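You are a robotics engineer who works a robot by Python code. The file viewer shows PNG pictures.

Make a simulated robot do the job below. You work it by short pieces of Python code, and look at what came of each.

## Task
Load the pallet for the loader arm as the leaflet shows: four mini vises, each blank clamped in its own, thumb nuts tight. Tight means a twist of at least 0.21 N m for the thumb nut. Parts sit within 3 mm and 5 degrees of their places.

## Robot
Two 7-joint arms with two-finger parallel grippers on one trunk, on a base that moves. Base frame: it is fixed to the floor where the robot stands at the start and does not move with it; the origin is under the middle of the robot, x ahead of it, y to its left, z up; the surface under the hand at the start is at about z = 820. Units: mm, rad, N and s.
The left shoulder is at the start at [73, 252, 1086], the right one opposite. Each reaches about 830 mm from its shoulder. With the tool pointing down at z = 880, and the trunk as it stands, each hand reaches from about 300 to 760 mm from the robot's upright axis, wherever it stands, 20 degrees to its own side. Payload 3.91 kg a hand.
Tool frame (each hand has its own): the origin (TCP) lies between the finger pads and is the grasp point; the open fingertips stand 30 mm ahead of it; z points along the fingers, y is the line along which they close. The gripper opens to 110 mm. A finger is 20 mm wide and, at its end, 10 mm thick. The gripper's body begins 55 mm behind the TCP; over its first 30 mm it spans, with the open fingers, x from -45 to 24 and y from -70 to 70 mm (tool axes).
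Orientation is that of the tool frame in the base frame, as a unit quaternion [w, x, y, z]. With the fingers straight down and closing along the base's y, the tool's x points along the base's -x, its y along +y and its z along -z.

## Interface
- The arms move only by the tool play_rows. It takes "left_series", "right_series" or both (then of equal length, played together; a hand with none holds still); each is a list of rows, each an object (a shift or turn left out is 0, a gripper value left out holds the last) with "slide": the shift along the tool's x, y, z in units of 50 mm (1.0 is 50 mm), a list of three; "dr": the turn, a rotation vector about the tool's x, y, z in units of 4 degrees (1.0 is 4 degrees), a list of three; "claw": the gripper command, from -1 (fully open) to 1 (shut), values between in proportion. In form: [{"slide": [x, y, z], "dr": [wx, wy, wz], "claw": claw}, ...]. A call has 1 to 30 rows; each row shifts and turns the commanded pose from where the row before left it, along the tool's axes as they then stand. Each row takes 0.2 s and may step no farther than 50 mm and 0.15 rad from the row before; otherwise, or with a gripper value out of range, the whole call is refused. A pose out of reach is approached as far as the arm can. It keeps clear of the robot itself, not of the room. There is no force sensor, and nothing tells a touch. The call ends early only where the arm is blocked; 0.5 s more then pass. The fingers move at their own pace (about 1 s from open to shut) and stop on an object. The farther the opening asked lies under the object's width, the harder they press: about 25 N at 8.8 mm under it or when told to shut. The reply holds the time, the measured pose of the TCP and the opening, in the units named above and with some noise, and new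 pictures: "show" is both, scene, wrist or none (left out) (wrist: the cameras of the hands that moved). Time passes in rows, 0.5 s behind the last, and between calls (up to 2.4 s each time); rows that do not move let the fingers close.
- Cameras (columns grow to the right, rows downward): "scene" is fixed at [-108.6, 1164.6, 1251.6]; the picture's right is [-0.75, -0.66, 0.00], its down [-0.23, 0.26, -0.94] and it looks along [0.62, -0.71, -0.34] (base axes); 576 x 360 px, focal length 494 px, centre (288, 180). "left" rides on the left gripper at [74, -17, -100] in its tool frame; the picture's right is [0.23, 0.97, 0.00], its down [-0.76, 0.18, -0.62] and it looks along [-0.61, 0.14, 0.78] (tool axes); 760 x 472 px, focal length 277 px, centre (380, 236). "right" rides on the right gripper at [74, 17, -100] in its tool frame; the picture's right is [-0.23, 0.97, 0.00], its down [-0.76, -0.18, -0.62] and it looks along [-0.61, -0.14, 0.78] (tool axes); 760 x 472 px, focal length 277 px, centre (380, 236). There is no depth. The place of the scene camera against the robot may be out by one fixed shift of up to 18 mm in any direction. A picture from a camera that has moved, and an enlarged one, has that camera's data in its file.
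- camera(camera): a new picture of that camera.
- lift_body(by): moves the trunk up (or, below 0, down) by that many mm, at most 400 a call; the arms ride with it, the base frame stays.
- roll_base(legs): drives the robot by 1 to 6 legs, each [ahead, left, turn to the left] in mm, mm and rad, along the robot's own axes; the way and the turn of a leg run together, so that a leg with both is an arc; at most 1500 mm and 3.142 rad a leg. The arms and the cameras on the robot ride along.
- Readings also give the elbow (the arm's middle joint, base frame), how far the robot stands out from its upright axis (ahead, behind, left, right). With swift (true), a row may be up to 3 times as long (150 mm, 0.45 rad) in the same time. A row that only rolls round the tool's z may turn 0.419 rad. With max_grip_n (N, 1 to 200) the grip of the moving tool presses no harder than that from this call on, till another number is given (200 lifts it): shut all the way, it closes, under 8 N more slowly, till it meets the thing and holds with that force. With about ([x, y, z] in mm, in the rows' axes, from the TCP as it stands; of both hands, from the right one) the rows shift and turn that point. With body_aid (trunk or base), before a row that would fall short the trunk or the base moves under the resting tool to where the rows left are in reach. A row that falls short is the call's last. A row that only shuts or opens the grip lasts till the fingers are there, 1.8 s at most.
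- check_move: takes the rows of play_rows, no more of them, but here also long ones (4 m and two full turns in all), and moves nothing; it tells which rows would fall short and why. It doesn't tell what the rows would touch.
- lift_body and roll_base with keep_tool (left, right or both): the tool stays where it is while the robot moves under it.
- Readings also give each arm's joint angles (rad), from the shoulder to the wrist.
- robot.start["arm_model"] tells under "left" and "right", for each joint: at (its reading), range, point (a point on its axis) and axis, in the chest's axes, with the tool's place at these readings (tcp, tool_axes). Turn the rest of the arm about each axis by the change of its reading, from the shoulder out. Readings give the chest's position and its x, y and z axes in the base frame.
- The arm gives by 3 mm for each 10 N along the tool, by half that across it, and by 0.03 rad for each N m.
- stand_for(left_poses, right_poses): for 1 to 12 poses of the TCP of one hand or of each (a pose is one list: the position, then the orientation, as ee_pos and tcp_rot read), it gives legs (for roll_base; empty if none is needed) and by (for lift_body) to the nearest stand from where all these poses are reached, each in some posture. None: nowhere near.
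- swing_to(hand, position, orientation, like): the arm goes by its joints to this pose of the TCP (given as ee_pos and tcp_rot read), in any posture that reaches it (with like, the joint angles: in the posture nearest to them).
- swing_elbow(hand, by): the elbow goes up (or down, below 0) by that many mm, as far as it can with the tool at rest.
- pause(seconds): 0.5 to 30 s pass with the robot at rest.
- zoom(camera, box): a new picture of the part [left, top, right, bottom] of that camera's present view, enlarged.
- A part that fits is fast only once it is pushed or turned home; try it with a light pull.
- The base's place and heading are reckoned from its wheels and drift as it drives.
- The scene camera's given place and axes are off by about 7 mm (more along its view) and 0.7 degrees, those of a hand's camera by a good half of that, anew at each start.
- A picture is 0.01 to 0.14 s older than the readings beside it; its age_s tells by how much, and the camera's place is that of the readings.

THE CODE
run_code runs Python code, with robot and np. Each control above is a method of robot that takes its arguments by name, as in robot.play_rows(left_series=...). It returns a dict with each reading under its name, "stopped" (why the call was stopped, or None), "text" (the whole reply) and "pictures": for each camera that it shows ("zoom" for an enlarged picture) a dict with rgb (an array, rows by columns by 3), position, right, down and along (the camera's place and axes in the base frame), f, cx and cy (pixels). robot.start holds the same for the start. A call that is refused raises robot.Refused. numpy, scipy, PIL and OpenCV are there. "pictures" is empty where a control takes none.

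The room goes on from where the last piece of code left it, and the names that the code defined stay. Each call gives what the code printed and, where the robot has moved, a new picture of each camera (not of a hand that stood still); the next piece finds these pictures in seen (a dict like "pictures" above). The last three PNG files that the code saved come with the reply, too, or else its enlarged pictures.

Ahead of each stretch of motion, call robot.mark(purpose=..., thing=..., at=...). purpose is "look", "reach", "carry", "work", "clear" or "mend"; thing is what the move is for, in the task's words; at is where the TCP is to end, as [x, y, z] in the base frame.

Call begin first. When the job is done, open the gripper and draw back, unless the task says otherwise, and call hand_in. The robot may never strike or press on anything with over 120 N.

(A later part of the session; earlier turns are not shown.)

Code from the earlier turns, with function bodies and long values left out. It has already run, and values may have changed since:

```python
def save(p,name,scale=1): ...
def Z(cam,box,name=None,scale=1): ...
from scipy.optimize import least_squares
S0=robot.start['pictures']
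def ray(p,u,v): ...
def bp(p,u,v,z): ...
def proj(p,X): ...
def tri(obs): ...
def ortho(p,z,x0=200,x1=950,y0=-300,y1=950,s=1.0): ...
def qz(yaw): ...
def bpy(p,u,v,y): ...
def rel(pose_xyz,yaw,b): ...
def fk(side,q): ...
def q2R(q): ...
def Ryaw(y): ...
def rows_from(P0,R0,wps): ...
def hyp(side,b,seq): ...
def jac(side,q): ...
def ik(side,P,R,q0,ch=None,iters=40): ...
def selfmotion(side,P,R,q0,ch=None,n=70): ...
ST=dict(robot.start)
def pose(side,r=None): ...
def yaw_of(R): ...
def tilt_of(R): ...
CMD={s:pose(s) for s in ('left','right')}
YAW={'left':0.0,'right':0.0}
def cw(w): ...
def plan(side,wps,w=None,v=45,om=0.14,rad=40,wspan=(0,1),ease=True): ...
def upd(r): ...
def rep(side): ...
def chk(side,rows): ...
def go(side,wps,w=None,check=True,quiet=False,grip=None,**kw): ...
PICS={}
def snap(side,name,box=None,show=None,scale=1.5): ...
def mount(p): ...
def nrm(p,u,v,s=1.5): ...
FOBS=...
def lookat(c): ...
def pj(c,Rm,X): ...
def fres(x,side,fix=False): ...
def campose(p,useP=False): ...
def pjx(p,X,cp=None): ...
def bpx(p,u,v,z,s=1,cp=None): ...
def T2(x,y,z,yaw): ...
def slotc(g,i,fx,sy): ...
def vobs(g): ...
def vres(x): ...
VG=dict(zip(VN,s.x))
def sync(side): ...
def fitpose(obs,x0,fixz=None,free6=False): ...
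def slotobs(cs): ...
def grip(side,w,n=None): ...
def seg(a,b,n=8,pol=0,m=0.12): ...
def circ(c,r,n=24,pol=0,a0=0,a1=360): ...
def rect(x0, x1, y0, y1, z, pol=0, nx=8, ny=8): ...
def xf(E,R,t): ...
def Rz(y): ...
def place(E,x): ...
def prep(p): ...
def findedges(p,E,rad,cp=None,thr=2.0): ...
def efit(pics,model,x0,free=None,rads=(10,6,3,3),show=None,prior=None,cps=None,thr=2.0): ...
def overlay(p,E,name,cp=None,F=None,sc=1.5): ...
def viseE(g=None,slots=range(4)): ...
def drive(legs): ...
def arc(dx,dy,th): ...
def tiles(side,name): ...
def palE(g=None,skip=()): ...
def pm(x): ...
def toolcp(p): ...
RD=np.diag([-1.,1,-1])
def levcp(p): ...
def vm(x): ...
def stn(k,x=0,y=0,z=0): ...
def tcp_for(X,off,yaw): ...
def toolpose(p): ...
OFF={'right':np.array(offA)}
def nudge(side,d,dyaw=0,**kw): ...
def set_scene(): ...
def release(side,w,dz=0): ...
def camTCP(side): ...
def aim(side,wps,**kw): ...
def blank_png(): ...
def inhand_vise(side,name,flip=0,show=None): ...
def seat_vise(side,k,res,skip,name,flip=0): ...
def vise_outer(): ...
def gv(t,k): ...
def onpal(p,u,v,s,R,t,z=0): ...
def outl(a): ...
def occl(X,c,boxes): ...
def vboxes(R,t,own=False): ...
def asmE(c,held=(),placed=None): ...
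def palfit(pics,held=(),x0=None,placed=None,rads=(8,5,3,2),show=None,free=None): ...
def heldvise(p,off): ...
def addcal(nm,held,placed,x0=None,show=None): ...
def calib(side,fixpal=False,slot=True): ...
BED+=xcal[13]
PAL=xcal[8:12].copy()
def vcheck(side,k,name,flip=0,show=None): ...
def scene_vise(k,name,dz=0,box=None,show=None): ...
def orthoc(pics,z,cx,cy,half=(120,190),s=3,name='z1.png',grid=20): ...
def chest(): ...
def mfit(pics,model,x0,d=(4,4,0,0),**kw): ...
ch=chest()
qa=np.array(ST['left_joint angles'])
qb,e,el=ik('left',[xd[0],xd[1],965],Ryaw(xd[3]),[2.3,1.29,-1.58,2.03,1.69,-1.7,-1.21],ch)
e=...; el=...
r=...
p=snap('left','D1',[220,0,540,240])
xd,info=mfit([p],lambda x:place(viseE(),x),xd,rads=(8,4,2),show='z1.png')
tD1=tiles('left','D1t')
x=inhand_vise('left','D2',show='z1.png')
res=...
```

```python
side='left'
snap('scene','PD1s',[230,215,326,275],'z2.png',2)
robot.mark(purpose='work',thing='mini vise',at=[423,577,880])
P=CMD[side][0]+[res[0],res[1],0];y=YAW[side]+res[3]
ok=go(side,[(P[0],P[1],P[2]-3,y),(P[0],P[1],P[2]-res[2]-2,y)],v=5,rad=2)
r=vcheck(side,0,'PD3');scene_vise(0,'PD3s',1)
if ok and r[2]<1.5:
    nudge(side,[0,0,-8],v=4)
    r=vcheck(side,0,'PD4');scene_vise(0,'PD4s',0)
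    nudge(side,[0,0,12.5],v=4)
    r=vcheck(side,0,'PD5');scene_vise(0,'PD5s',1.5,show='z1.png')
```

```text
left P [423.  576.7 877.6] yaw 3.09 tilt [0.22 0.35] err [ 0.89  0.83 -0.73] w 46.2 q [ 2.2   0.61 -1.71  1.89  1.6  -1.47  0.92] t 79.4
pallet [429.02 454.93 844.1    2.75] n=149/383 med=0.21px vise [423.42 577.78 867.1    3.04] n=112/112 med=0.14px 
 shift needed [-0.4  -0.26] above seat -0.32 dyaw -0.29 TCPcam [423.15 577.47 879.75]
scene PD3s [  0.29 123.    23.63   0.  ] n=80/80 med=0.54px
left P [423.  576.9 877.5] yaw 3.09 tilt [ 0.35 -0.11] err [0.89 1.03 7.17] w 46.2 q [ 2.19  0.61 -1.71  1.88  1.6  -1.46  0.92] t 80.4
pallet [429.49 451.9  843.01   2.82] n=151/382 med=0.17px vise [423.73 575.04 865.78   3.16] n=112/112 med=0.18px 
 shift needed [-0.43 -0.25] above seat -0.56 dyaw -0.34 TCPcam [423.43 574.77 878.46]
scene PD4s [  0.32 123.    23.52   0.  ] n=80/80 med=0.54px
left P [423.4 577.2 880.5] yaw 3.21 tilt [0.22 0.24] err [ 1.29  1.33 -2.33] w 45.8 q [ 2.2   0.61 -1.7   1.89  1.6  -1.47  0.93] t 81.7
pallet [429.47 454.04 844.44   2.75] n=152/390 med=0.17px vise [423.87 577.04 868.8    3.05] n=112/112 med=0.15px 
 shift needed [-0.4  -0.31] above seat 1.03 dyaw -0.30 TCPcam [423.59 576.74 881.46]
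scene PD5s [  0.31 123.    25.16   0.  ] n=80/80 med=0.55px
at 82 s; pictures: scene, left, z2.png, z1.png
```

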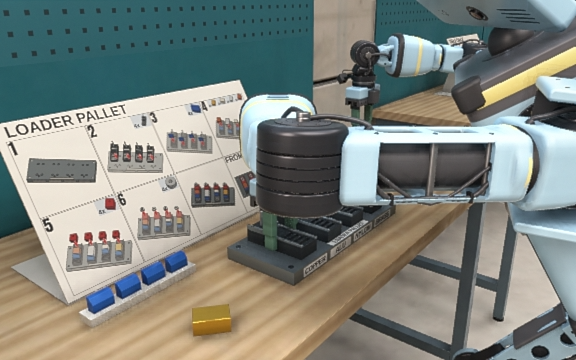

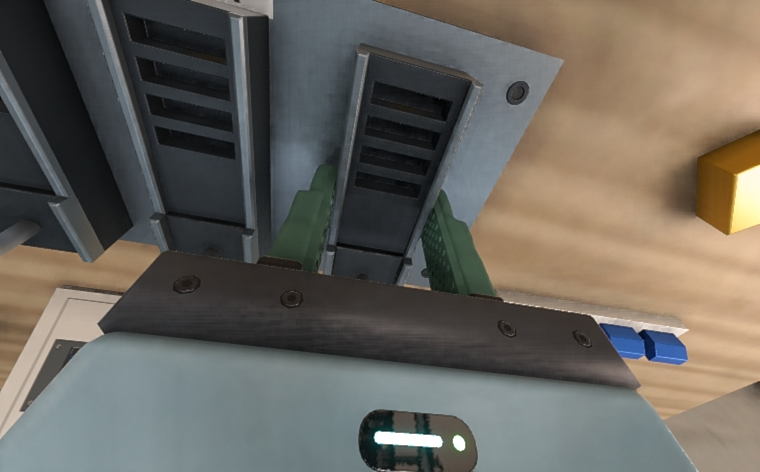

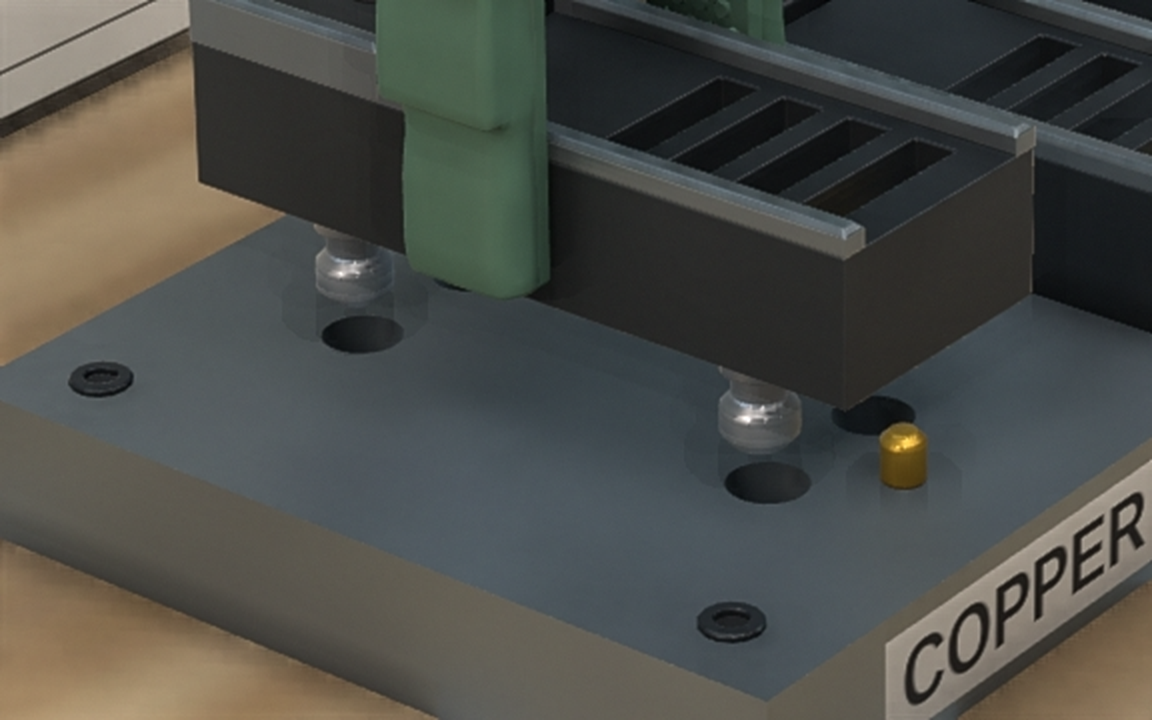

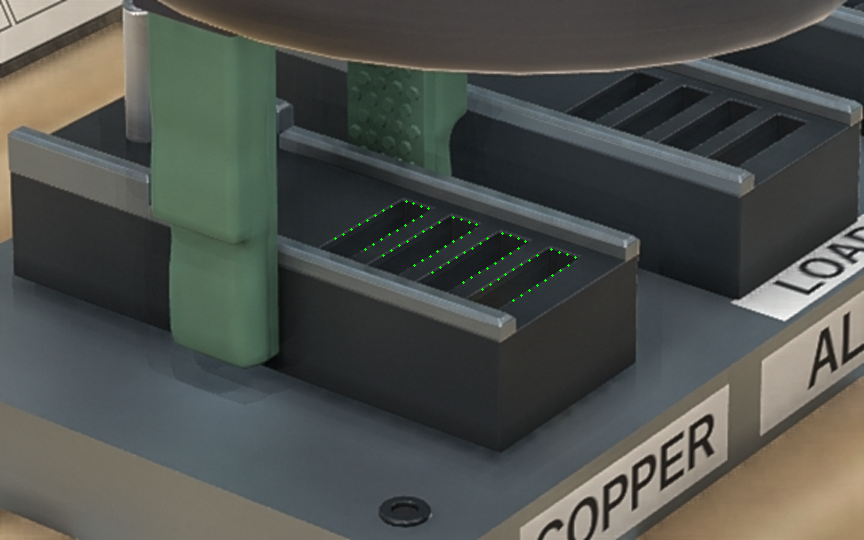

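```python
robot.mark(purpose='work',thing='mini vise',at=[423,577,878])
nudge('left',[0,0,-6.5],v=4)
robot.mark(purpose='clear',thing='mini vise',at=[423,577,878])
release('left',62,3.5)
PLACED={0,1,2,3};scene_vise(0,'PD6s',0)
FOBS['left']+=[(nrm(PICS['D2b'],372,141),1,-1,62.5),(nrm(PICS['D2b'],873,247),1,1,62.5)]
pj_=snap('scene','Js',[75,245,200,330])
JO=[[(815,214),(866,240),(862,178),(832,126),(805,112),(1002,168),(998,112),(968,59),(943,46)],
[(616,318),(667,346),(661,281),(629,227),(603,213),(815,267),(810,207),(780,152),(753,139)],
[(398,432),(448,461),(441,394),(409,337),(383,321),(610,375),(602,313),(572,254),(548,240)],
[(159,556),(208,586),(198,517),(166,457),(142,440),(387,492),(376,430),(346,366),(322,352)]]
def jpts(t,l,h1,h,a): return np.array([[t/2,l/2,0],[-t/2,l/2,0],[-t/2,l/2,h1],[t/2-a,l/2,h],[t/2,l/2,h],[-t/2,-l/2,0],[-t/2,-l/2,h1],[t/2-a,-l/2,h],[t/2,-l/2,h]])
def f(x):
    T=T2(*x[:4]);r=[]
    for i in range(4): r.append((pjx(pj_,T(jpts(*x[5:10])+[0,i*x[4],0]))*2-JO[i]).ravel())
    a,b,c,d,hz=x[10:15]
    r.append((pjx(pj_,T([[b,d,0],[a,d,0],[a,c,0],[b,d,-hz],[a,d,-hz],[a,c,-hz]]))*2-[(81,570),(183,637),(1066,164),(92,640),(193,701),(1070,220)]).ravel())
    return np.r_[np.concatenate(r),(x[2]-hz-819)*10]
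s=least_squares(f,[505,730,832,3,46,18,35,12,22,8,-17,17,-30,170,13]);print(s.x,s.fun.std());JX=s.x
orthoc(tD1,float(JX[2]+JX[8]),510,800,(50,130),4.4,'z1.png',10)
```

```text
left P [422.6 578.2 878.3] yaw 3.09 tilt [0.23 0.12] err [0.49 2.33 1.97] w 45.9 q [ 2.19  0.61 -1.7   1.89  1.6  -1.47  0.92] t 82.5
left P [422.3 576.4 879.5] yaw 3.09 tilt [-0.11 -0.23] err [ 0.19  0.53 -0.33] w 61.8 q [ 2.19  0.61 -1.7   1.88  1.61 -1.47  0.92] t 83.3
scene PD6s [  0.31 123.    23.52   0.  ] n=80/80 med=0.54px
[522.43 735.12 832.54   2.93  48.28  15.49  35.35  13.62  23.24   8.07 -16.83  14.22 -26.88 173.53  13.54] 1.1175155442328557
at 83 s; pictures: scene, left, z1.png
```

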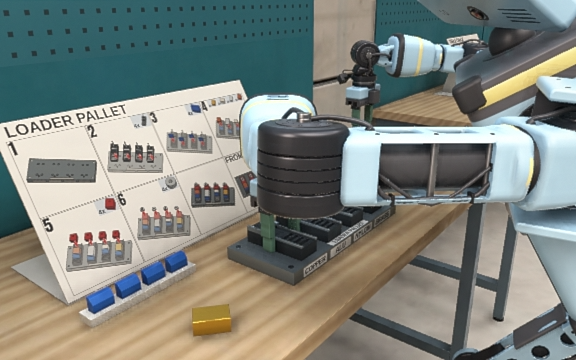

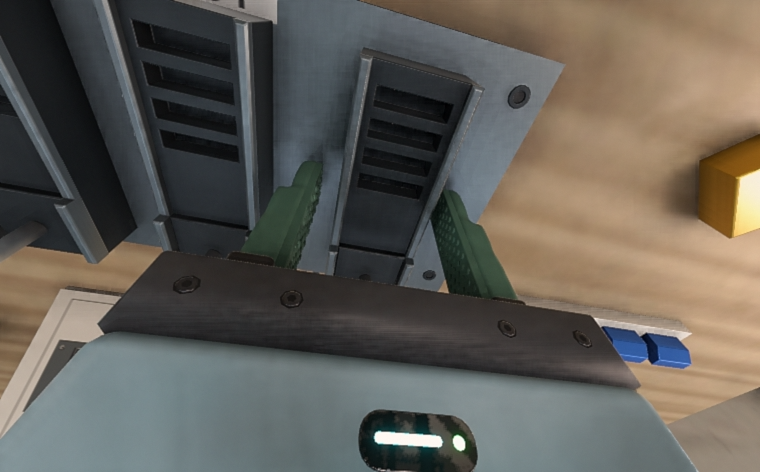

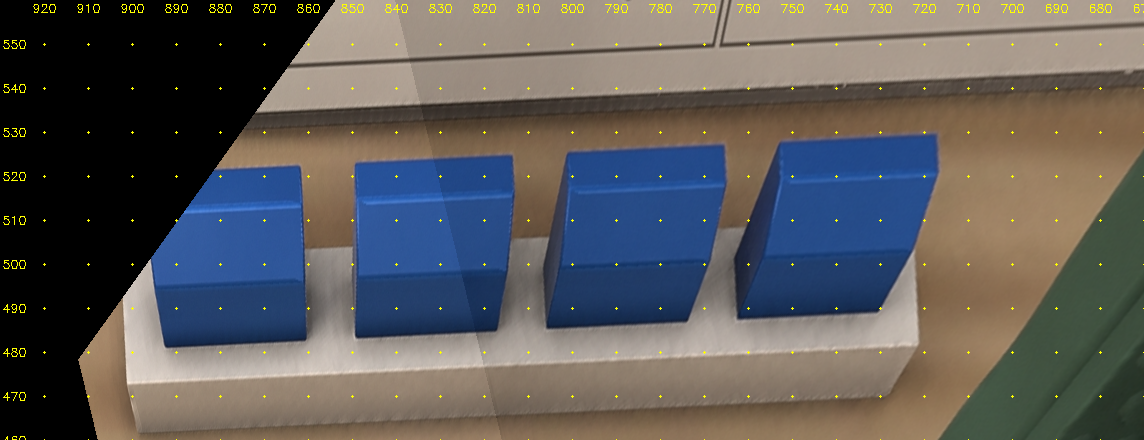

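```python
def poly_edges(V,F,c,n=8,skipbottom=False):
    """visible edges of a convex solid (object frame) from camera point c"""
    V=np.array(V,float);ce=V.mean(0);ed={}
    for f_ in F:
        nn=np.cross(V[f_[1]]-V[f_[0]],V[f_[2]]-V[f_[1]]);nn/=np.linalg.norm(nn)
        if nn@(V[f_[0]]-ce)<0: nn=-nn
        d=c-V[list(f_)].mean(0);vis=nn@d/np.linalg.norm(d)
        for a,b in zip(f_,list(f_[1:])+[f_[0]]): ed.setdefault((min(a,b),max(a,b)),[]).append(vis)
    E=[]
    for (a,b),v in ed.items():
        if max(v)>0.02 and not (0.0<min(np.abs(v))<0.06):
            if skipbottom and V[a,2]<V[:,2].min()+.01 and V[b,2]<V[:,2].min()+.01: continue
            E.append(seg(V[a],V[b],n))
    return np.vstack(E)
def prism(prof,l):
    n=len(prof);V=[[x,l/2,z] for x,z in prof]+[[x,-l/2,z] for x,z in prof]
    F=[list(range(n)),list(range(n,2*n))]+[[i,(i+1)%n,n+(i+1)%n,n+i] for i in range(n)]
    return V,F
JG=[15.5,35.3,13.6,23.2,8.1]
def jawVF(g=None):
    t,l,h1,h,a=JG if g is None else g
    return prism([(t/2,0),(-t/2,0),(-t/2,h1),(t/2-a,h),(t/2,h)],l)
def objmodel(VF,x0,cam,n=8,skipbottom=False):
    c=Rz(x0[3]).T@(cam-np.array(x0[:3]));E=poly_edges(*VF,c,n,skipbottom);return lambda x:place(E,x)
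def jawpos(i): return np.r_[T2(*JX[:4])([0,i*JX[4],0])[0],JX[3]]
j=jawpos(0)
robot.mark(purpose='reach',thing='blue jaw',at=[float(j[0]),float(j[1]),915])
aim('left',[(422.5,577,965,YAW['left']),(j[0]-15,j[1]-20,960,-80),(j[0],j[1],915,j[3]-90)],w=34,wspan=(0.35,0.9),rad=[30,30])
p=snap('left','J0a',[270,60,490,240])
xj,info=mfit([p],objmodel(jawVF(),j,campose(p)[0]),j,d=(2,2,0,0),free=[0,1,2,3],rads=(8,4,2),show='z1.png');print(xj,info,camTCP('left')[0])
```

```text
left P [522.7 737.  911.7] yaw -87.08 tilt [ 0.09 -0.24] err [-0.06  1.42 -0.84] w 34.1 q [ 2.16  0.56 -1.6   1.19  1.61 -1.58 -1.29] t 86.8
[518.9  736.94 835.87   3.31] n=57/64 med=0.29px score 47 [521.58 735.08 912.15]
at 87 s; pictures: scene, left, z1.png
```

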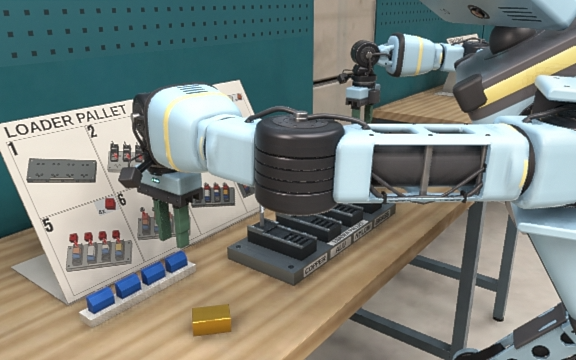

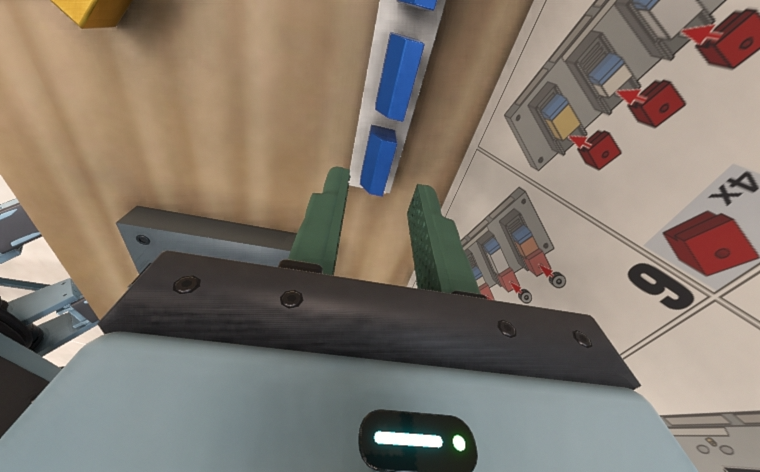

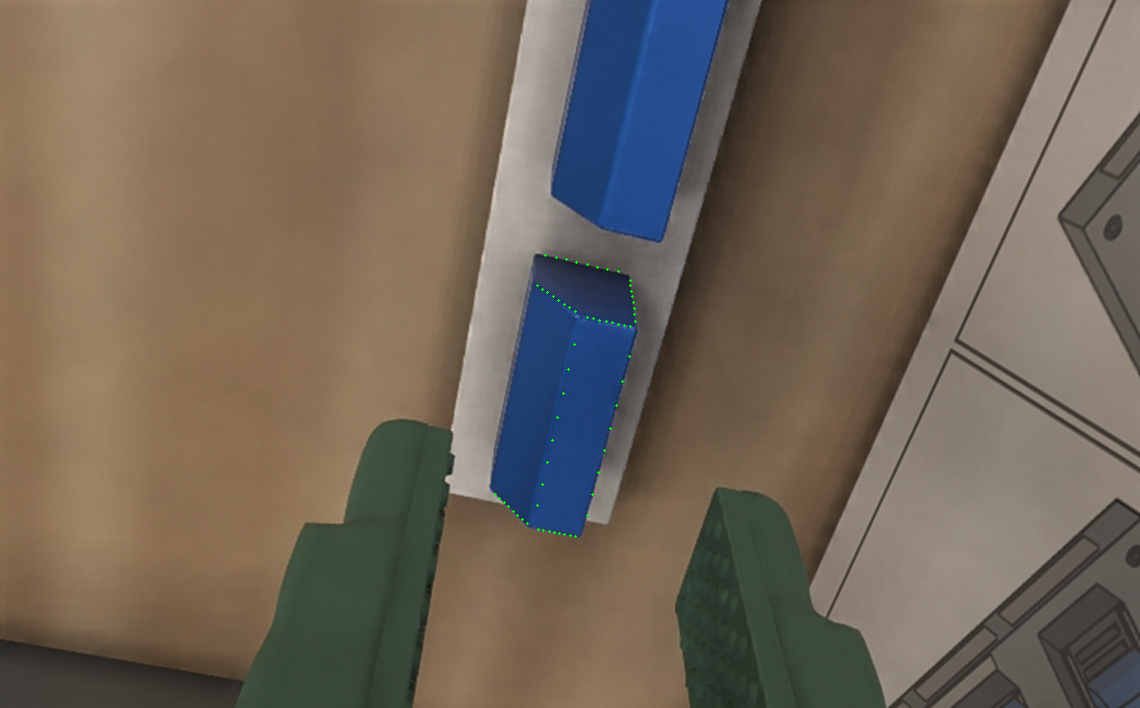

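```python
def poly_edges(V,F,c,n=8,skipbottom=False,sel=None):
    V=np.array(V,float);ce=V.mean(0);ed={}
    for f_ in F:
        nn=np.cross(V[f_[1]]-V[f_[0]],V[f_[2]]-V[f_[1]]);nn/=np.linalg.norm(nn)
        if nn@(V[f_[0]]-ce)<0: nn=-nn
        d=c-V[list(f_)].mean(0);vis=nn@d/np.linalg.norm(d)
        for a,b in zip(f_,list(f_[1:])+[f_[0]]): ed.setdefault((min(a,b),max(a,b)),[]).append(vis)
    out=[]
    for (a,b),v in ed.items():
        if (max(v)>0 and min(v)<=0) or min(v)>0.07:
            if skipbottom and V[a,2]<V[:,2].min()+.01 and V[b,2]<V[:,2].min()+.01: continue
            out.append((a,b))
    if sel: return out
    return np.vstack([seg(V[a],V[b],n) for a,b in out])
def multifit(views,model,x0,prior=None,rads=(8,4,2,2),sig=0.7):
    """views: pictures; model(x,k)->edges for view k; each view gets its own small camera shift"""
    x=np.r_[x0,np.zeros(3*len(views))];n=len(x0);base=[campose(p) for p in views]
    cpf=lambda x,k:(base[k][0]+x[n+3*k:n+3*k+3],base[k][1])
    for rad in rads:
        F=[findedges(p,model(x[:n],k),rad,cpf(x,k)) for k,p in enumerate(views)]
        def f(x):
            r=[]
            for k,p in enumerate(views):
                q,nn,ok=F[k];e=((pjx(p,model(x[:n],k)[:,:3],cpf(x,k))-q)*nn).sum(1)[ok]/max(0.7,rad/4);r.append(np.sign(e)*np.sqrt(np.log1p(e*e)))
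            return np.concatenate(r+[x[n:]/sig]+([prior(x[:n])] if prior else []))
        s=least_squares(f,x);x=s.x
    return x[:n],x[n:].reshape(-1,3),[cpf(x,k) for k in range(len(views))]
snap('left','J0b',[320,0,480,200])
views=[PICS['J0b'],PICS['D1t_20'],PICS['D1t_21'],PICS['Js'],PICS['L1_11']]
SEL={(k,i):poly_edges(*jawVF(),Rz(3).T@(campose(p)[0]-jawpos(i)[:3]),sel=True) for k,p in enumerate(views) for i in range(4)}
def jm(x,k):
    V=np.array(jawVF(x[:5])[0]);E=[]
    for i in range(4): E.append(place(np.vstack([seg(V[a],V[b],6) for a,b in SEL[k,i]]),[*T2(*x[5:9])([0,i*x[9],0])[0],x[8]]))
    return np.vstack(E)
x,sh,cps=multifit(views,jm,np.r_[JG,520.5,735.5,832.5,3,48.2],rads=(12,8,4,2,2));print(x,sh)
overlay(views[0],jm(x,0),'z1.png',cps[0]);overlay(views[1],jm(x,1),'z2.png',cps[1])
```

```text
[ 15.45  35.7   14.23  23.29   9.37 520.08 736.15 833.45   2.78  48.01] [[ 0.56  0.25  0.38]
 [ 0.41  0.95  0.23]
 [ 0.5   0.88  0.08]
 [-0.09 -0.81 -0.25]
 [-1.37 -1.27 -0.44]]
at 87 s; pictures: z1.png, z2.png
```

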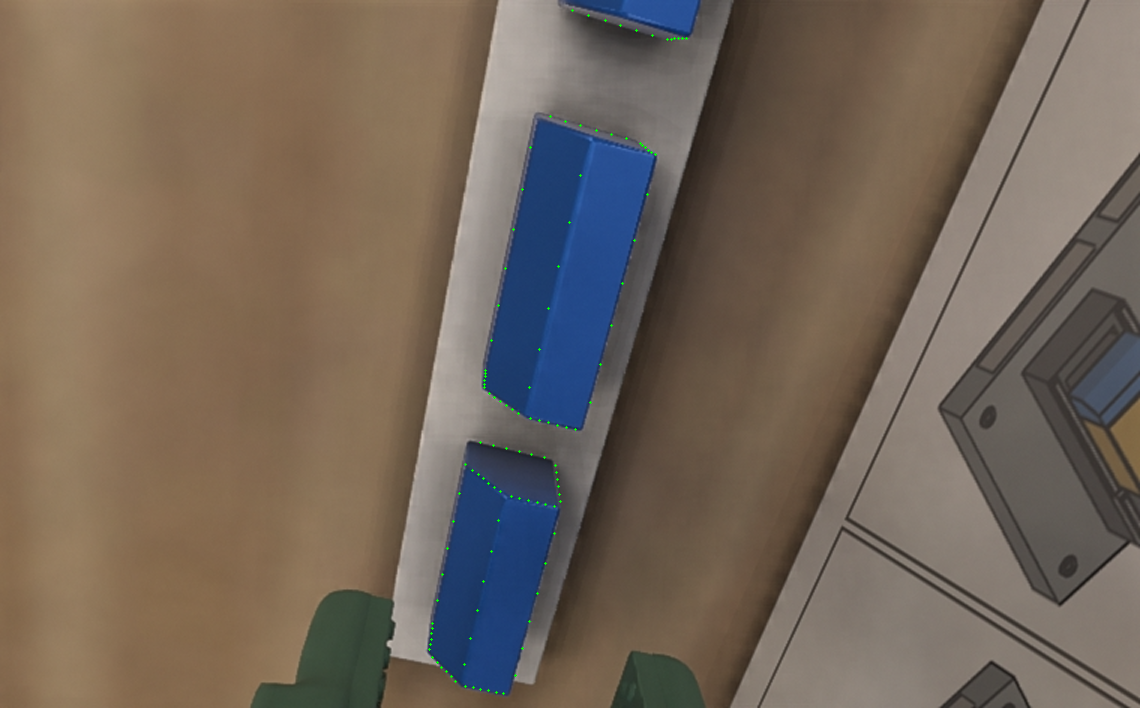

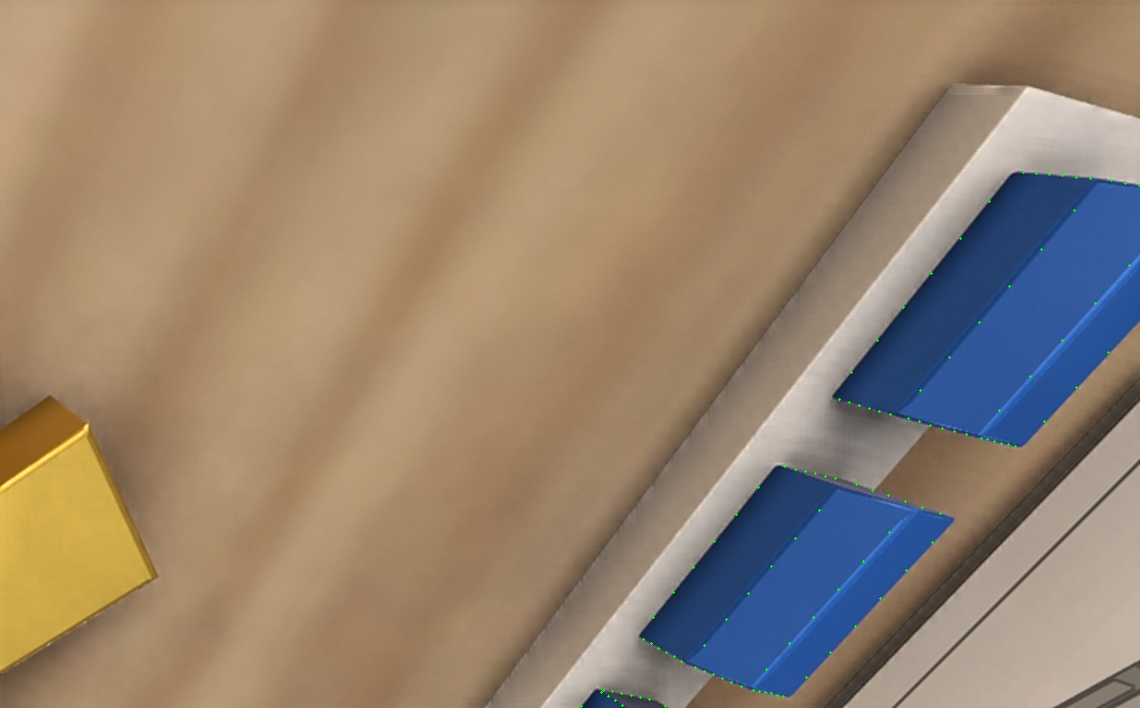

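```python
JG=list(x[:5]);JX[:5]=x[5:10]
def inhand(side,name,VF,x0,box=[290,110,470,250],free=(0,1,2,3),show=None,d=(1.5,1.5,0,0),prior=None,skipbottom=False,rads=(8,4,2)):
    a=snap(side,name,box);cp=levcp(a)
    x,info=mfit([a],objmodel(VF,x0,cp[0],skipbottom=skipbottom),x0,d=d,cps=[cp],free=list(free),rads=rads,show=show,prior=prior);print('in hand',x,info);return x
robot.mark(purpose='reach',thing='blue jaw',at=[519.5,735.9,865.6])
aim('left',[(519.5,735.9,865.8,-87.2)],v=15)
x=inhand('left','J0c',jawVF(),[0,0,-32.5,90],show='z1.png')
if abs(x[0])<3 and abs(x[1])<4 and x[2]<-30.5:
    grip('left',0)
    x=inhand('left','J0d',jawVF(),[x[0],0,x[2],90])
    robot.mark(purpose='carry',thing='blue jaw',at=[420,333,900])
    nudge('left',[0,0,30],v=12)
    offJ=inhand('left','J0e',jawVF(),x,show='z1.png')
    snap('scene','J0s',[150,215,214,275],'z2.png',2)
```

```text
left P [520.8 737.3 866.6] yaw -87.08 tilt [ 0.   -0.16] err [0.13 0.9  0.41] w 34.1 q [ 2.08  0.56 -1.61  1.19  1.57 -1.51 -1.28] t 88.3
in hand [ -0.36  -0.19 -33.49  90.02] n=70/80 med=0.33px score 43
left P [520.7 737.4 866.6] yaw -87.00 tilt [ 0.09 -0.24] err [0.03 1.   0.41] w 15.3 q [ 2.08  0.56 -1.61  1.19  1.57 -1.51 -1.28] t 88.8
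in hand [ -0.88   0.54 -32.43  91.2 ] n=63/80 med=0.48px score 40
left P [519.4 737.3 896.7] yaw -87.08 tilt [ 0.   -0.16] err [-1.27  0.9   0.51] w 15.2 q [ 2.15  0.56 -1.62  1.2   1.61 -1.55 -1.28] t 89.9
in hand [ -0.91   0.48 -32.33  91.49] n=60/80 med=0.51px score 38
at 90 s; pictures: scene, left, z1.png, z2.png
```

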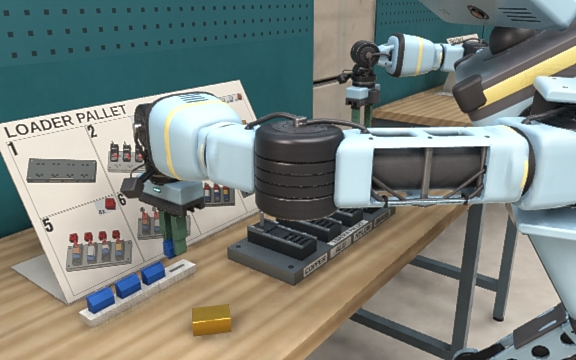

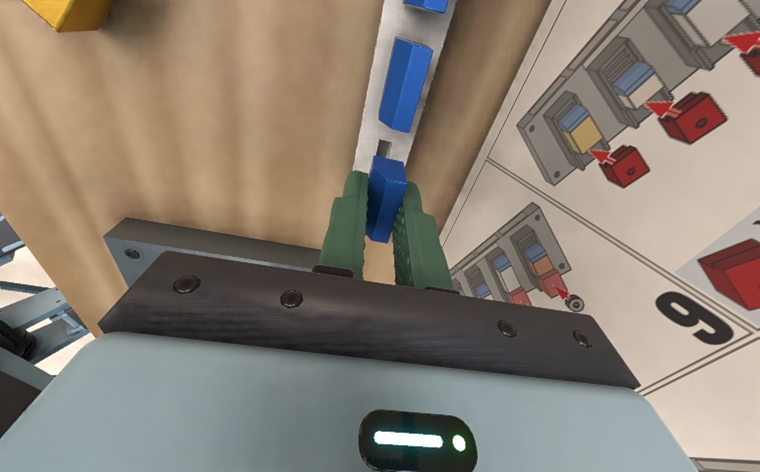

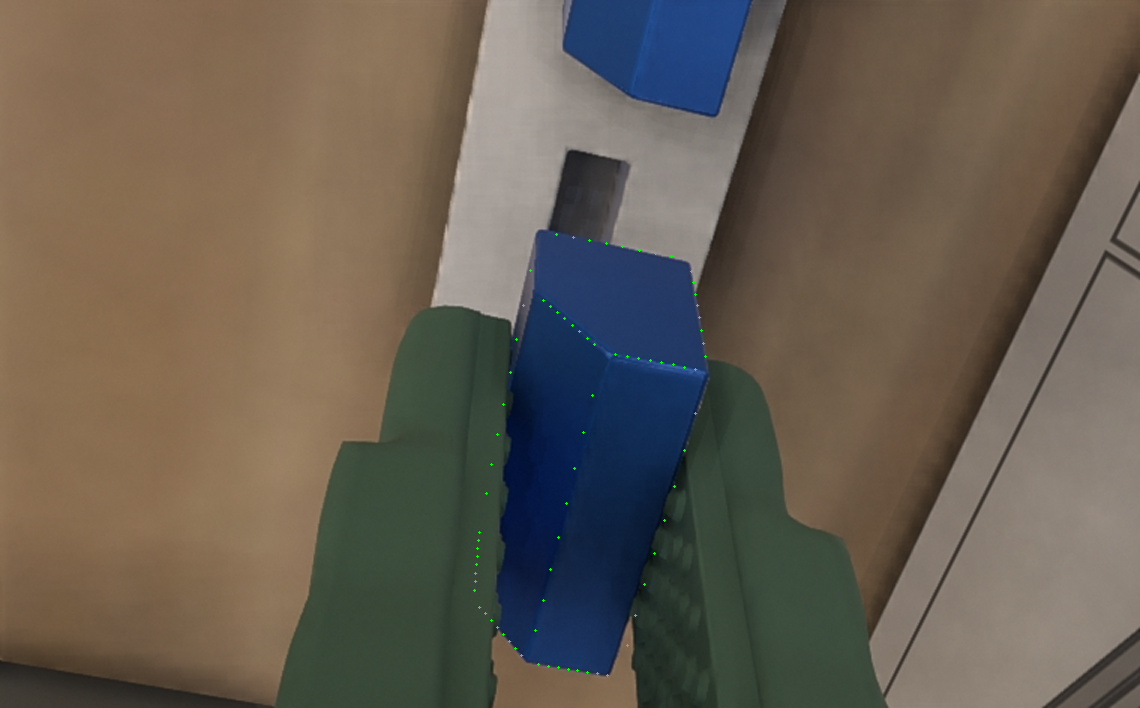

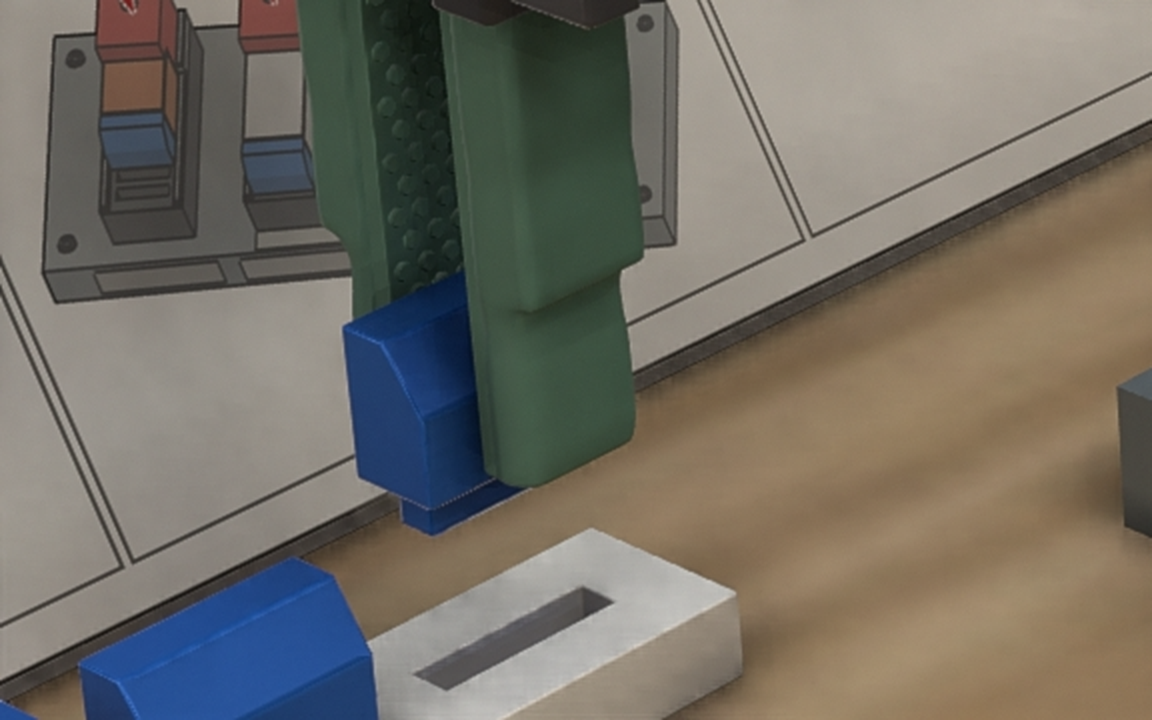

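```python
def fingerboxes(w): return [(np.eye(3),np.zeros(3),[-10.5,w/2+0.15,-30.5],[10.5,w/2+14,60]),(np.eye(3),np.zeros(3),[-10.5,-w/2-14,-30.5],[10.5,-w/2-0.15,60])]
def handmodel(VF,x0,cam,w,n=10,skipbottom=False,extra=None):
    c=Rz(x0[3]).T@(cam-np.array(x0[:3]));E=poly_edges(*VF,c,n,skipbottom)
    if extra is not None: E=np.vstack([E,extra])
    X=place(E,x0)[:,:3];m=occl(X,cam,fingerboxes(w))
    for dy in (-0.8,0.8):
        X2=X+[0,dy,0];inside=np.abs(X2[:,1])>w/2+0.1
        m|=occl(X2,cam,fingerboxes(w))&~inside
    E=E[~m];return lambda x:place(E,x)
def inhand(side,name,VF,x0,box=[290,110,470,250],free=(0,1,2,3),show=None,d=(1.5,1.5,0,0),prior=None,skipbottom=False,rads=(8,4,2),wobj=0,extra=None):
    a=snap(side,name,box) if box else PICS[name];cp=levcp(a)
    x,info=mfit([a],handmodel(VF,x0,cp[0],max(a['w'],wobj),skipbottom=skipbottom,extra=extra),x0,d=d,cps=[cp],free=list(free),rads=rads,show=show,prior=prior);print('in hand',x,info);return x
for n in ('J0c','J0d','J0e'):
    x=inhand('left',n,jawVF(),[-0.5,0,-33,90],box=None,wobj=15.5,show='z1.png')
    x=inhand('left',n,jawVF(),[-0.5,0,-33,90,0,0],box=None,wobj=15.5,free=range(6))
p=PICS['J0s'];j=jawpos(0)
for uv in [(414,675),(447,690),(614,602),(583,587)]: print('rack slot',Rz(j[3]).T@(bpx(p,*uv,833.6,2)-j[:3]))
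t,l,h1,h,a=JG
def f(x):
    T=T2(x[0],x[1],x[2],2.9);P=np.array([[t/2,l/2,0],[-t/2,l/2,0],[t/2,l/2,h],[-t/2,l/2,h1],[x[3],14.6,-x[5]],[x[4],14.6,-x[5]]])
    return np.r_[(pjx(p,T(P))*2-[(360,477),(430,510),(343,327),(425,416),(402,521),(433,535)]).ravel(),(x[2]-863.5)*5]
s=least_squares(f,[520,736,863.5,3,-3,8]);print(s.x,s.fun)
p=PICS['J0e'];p2=PICS['J0c']
print('slot in rack by hand cam',[bpx(p,*uv,833.2,1.5) for uv in [(568,150),(630,162)]])
xx,_=efit([p],objmodel(jawVF(),jawpos(1),campose(p)[0]),jawpos(1),free=[0,1],rads=(12,6,3));print(xx,[Rz(2.8).T@(bpx(p,*uv,xx[2],1.5)-xx[:3])+[0,48,0] for uv in [(568,150),(630,162)]])
```

```text
in hand [ -0.36  -0.18 -33.49  90.03] n=90/100 med=0.34px score 55
in hand [ -0.27  -0.47 -33.76  89.75   0.05   0.92] n=92/100 med=0.28px score 61
in hand [ -0.84   0.22 -32.57  89.86] n=64/73 med=0.25px score 49
in hand [ -0.76   0.18 -32.59  89.8   -0.24   0.1 ] n=64/73 med=0.16px score 50
in hand [ -0.94   0.16 -32.39  90.14] n=59/73 med=0.48px score 43
in hand [ -0.81   0.02 -32.47  89.93  -0.23   0.46] n=59/73 med=0.20px score 46
rack slot [ 2.83 16.61  0.15]
rack slot [-4.14 16.47  0.15]
rack slot [ -4.   -14.21   0.15]
rack slot [  2.93 -14.38   0.15]
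[521.55 735.96 863.52   3.58  -3.08   7.09] [-0.26 -0.53  1.76 -1.04  1.    0.3  -2.5   1.33  0.02 -0.04 -0.02  0.04  0.1 ]
slot in rack by hand cam [array([514.85, 752.32, 833.2 ]), array([522.32, 752.95, 833.2 ])]
[517.46 785.02 833.45   2.78] [array([-4.23, 15.55,  0.  ]), array([ 3.26, 15.82,  0.  ])]
at 90 s; pictures: z1.png
```

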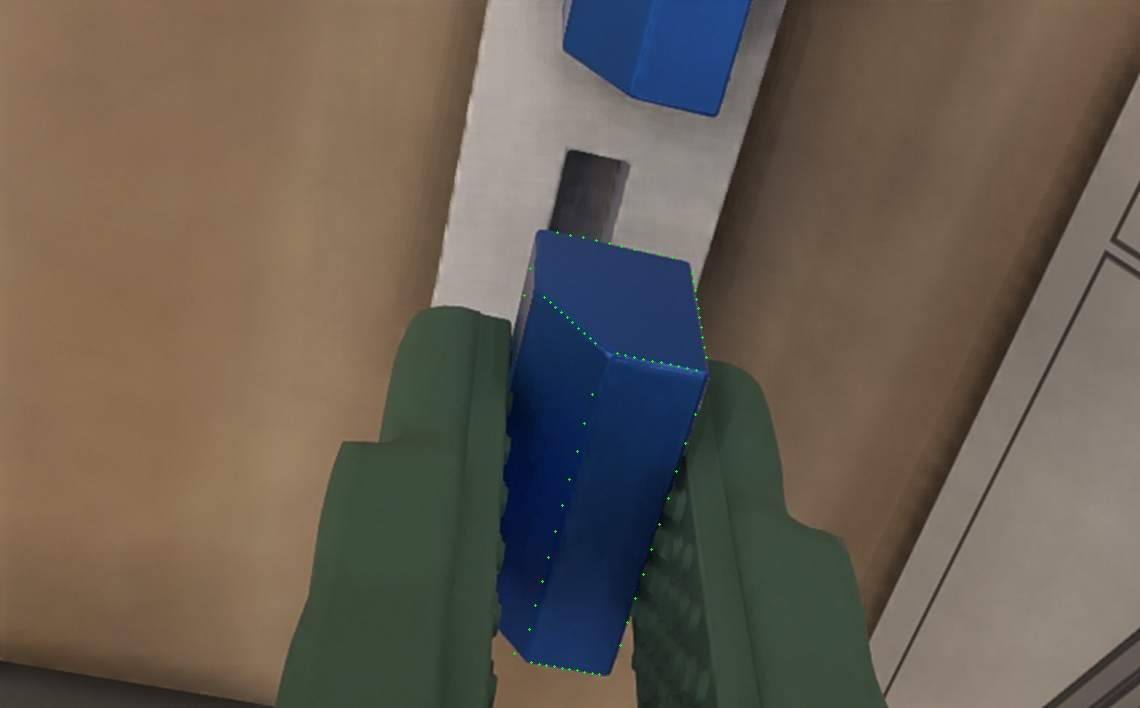

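```python
SLOT={0:2,1:0,2:3,3:1}
def slotx(k): return VG['s0']+12*SLOT[k]
offJ=np.array([-0.7,0.1,-32.8,90.0])
def jaw_to_hover(k,off,h=4):
    yw=PAL[3]-off[3];T=tcp_for(stn(k,slotx(k),0,BED+7+h),off[:3],yw)
    robot.mark(purpose='carry',thing='blue jaw',at=[float(T[0]),float(T[1]),float(T[2]-7-h)])
    P=camTCP('left')[0];w=[(P[0]-3,P[1]-3,945,YAW['left'])]
    if k>0: w.append((T[0]-2,625,948,yw))
    w+=[(T[0],T[1]+4,948,yw),(*T,yw)]
    return aim('left',w,rad=[25,60,22] if k>0 else [25,22])
def toolboxes(p,boxes):
    Pt,Rt=toolpose(p);R=Rt@RD
    return [(R@Rb,Pt+R@tb,lo,hi) for Rb,tb,lo,hi in boxes]
def localfit(pics,k,held,x0=None,show=None,extraE=None,extraB=(),free=(0,1,2,3),prior=None):
    """pose of vise k (bed centre) from its own slots"""
    x0=np.r_[stn(k,0,0,BED),PAL[3]] if x0 is None else np.array(x0)
    g=VG;E=np.vstack([rect(g['s0']+12*i-g['sw']/2,g['s0']+12*i+g['sw']/2,-15.2,15.2,0,1,6,30) for i in range(4)]+([extraE] if extraE is not None else []))
    R=Rz(x0[3]);c=campose(pics[0])[0];X=place(E,x0)[:,:3]
    m=occl(X,c,list(held)+vboxes(R,x0[:3])+list(extraB));E=E[~m]
    return efit(pics,lambda x:place(E,x),x0,free=list(free),rads=(6,4,2,2),show=show,prior=prior)
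def jboxes(off,m=1.0): return [(Rz(off[3]),np.array(off[:3]),[-7.75-m,-17.85-m,-0.5],[7.75+m,17.85+m,23.3+m]),(Rz(off[3]),np.array(off[:3]),[-3.3-m,-14.7-m,-7-m],[3.3+m,14.7+m,0])]
def bigfingers(w,m=1.2): return [(R,t,np.array(lo)-m,np.array(hi)+m) for R,t,lo,hi in fingerboxes(w)]
def jcheck(k,name,off,show='z1.png'):
    f=snap('left',name+'f');a=snap('left',name+'z',[260,80,520,242])
    held=toolboxes(f,jboxes(off)+bigfingers(f['w']))
    xp,info,E=palfit([f],held)
    v0=np.r_[T2(*xp)([0,(1.5-k)*82,BED])[0],xp[3]]
    xv,i2=localfit([a],k,held,v0,show=show,prior=lambda x:np.array([(x[2]-v0[2])/0.15,(x[3]-v0[3])/0.1]))
    Pt,Rt=toolpose(f);tab=Pt+Rt@RD@(np.array(off[:3])+[0,0,-7])
    t=T2(*xv)([slotx(k),0,0])[0];d=t-tab;dy=(xv[3]-yaw_of(Rt)-off[3]+180)%360-180
    print('pal',xp,info,'vise-pal',xv-v0,i2,'\n shift',d[:2],'tab above bed %.2f dyaw %.2f'%(-d[2],dy),'tilt',tilt_of(Rt))
    return np.r_[d[:2],-d[2],dy]
if jaw_to_hover(3,offJ):
    res=jcheck(3,'J0h',offJ)
```

```text
left P [395.9 327.2 909.7] yaw -87.00 tilt [ 0.09 -0.24] err [-1.14 -1.7  -0.18] w 15.2 q [ 2.24  0.   -1.61  1.81  1.68 -1.5  -0.12] t 93.1
pal [429.05 453.49 844.14   2.78] n=112/409 med=0.39px vise-pal [ 0.34 -0.31  0.08  0.05] n=65/75 med=0.52px 
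 shift [-0.13  0.72] tab above bed 4.42 dyaw -0.10 tilt [-0.08 -0.15]
at 93 s; pictures: scene, left, z1.png
```

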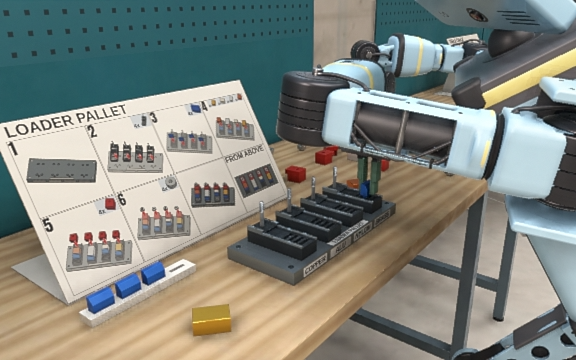

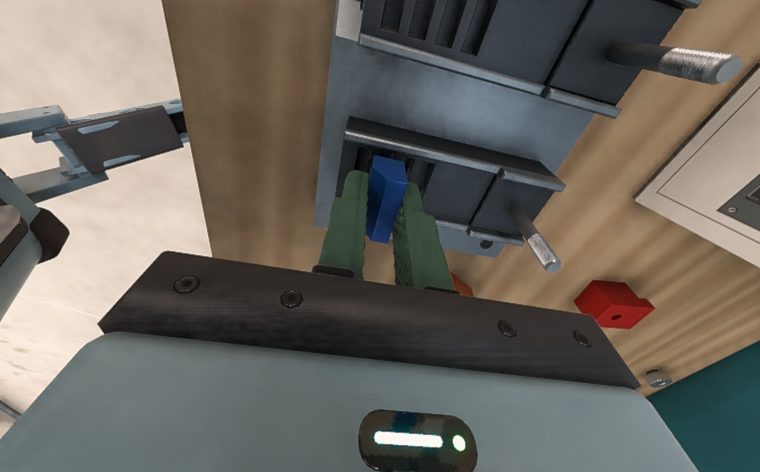

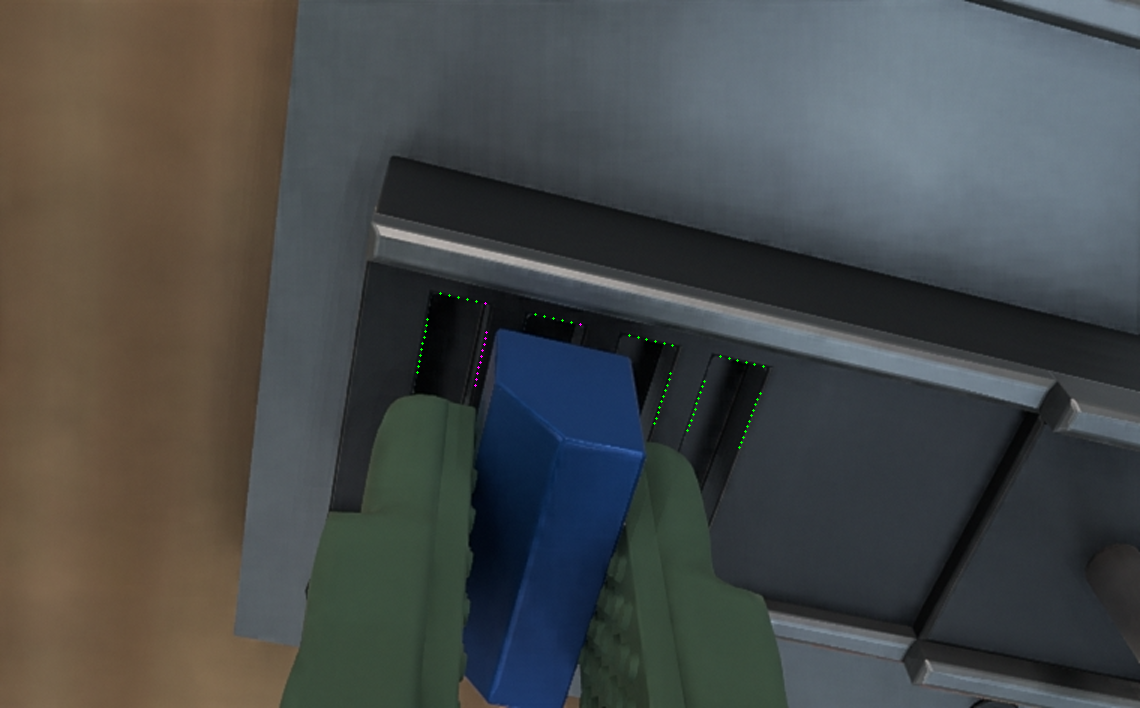

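```python
def jbox(k):
    c=pjx(dict(S0['scene'],side='scene'),stn(k,slotx(k),0,35))[0];return [c[0]-32,c[1]-24,c[0]+32,c[1]+24]
snap('scene','J0hs',jbox(3),'z2.png',1.5)
def insert(side,res,depth,v=3,first=2):
    P=CMD[side][0]+[res[0],res[1],0];y=YAW[side]+res[3]
    return go(side,[(P[0],P[1],P[2]-first,y),(P[0],P[1],P[2]-res[2]-depth,y)],v=v,rad=1)
robot.mark(purpose='work',thing='blue jaw',at=[396,329,899])
insert('left',res,7+1.5,first=1.5)
r=jcheck(3,'J0i',offJ);snap('scene','J0is',jbox(3),'z3.png',1.5);
```

```text
left P [396.7 329.4 900.1] yaw -87.08 tilt [-0.07 -0.25] err [-0.21 -0.22  3.14] w 15.2 q [ 2.22  0.01 -1.63  1.81  1.66 -1.49 -0.12] t 94.6
pal [427.64 452.77 843.95   2.81] n=106/388 med=0.40px vise-pal [ 0.39 -0.16 -0.02  0.23] n=34/33 med=0.24px 
 shift [ 0.42 -0.47] tab above bed -6.22 dyaw 0.12 tilt [-0.05 -0.19]
at 95 s; pictures: scene, left, z2.png, z1.png, z3.png
```

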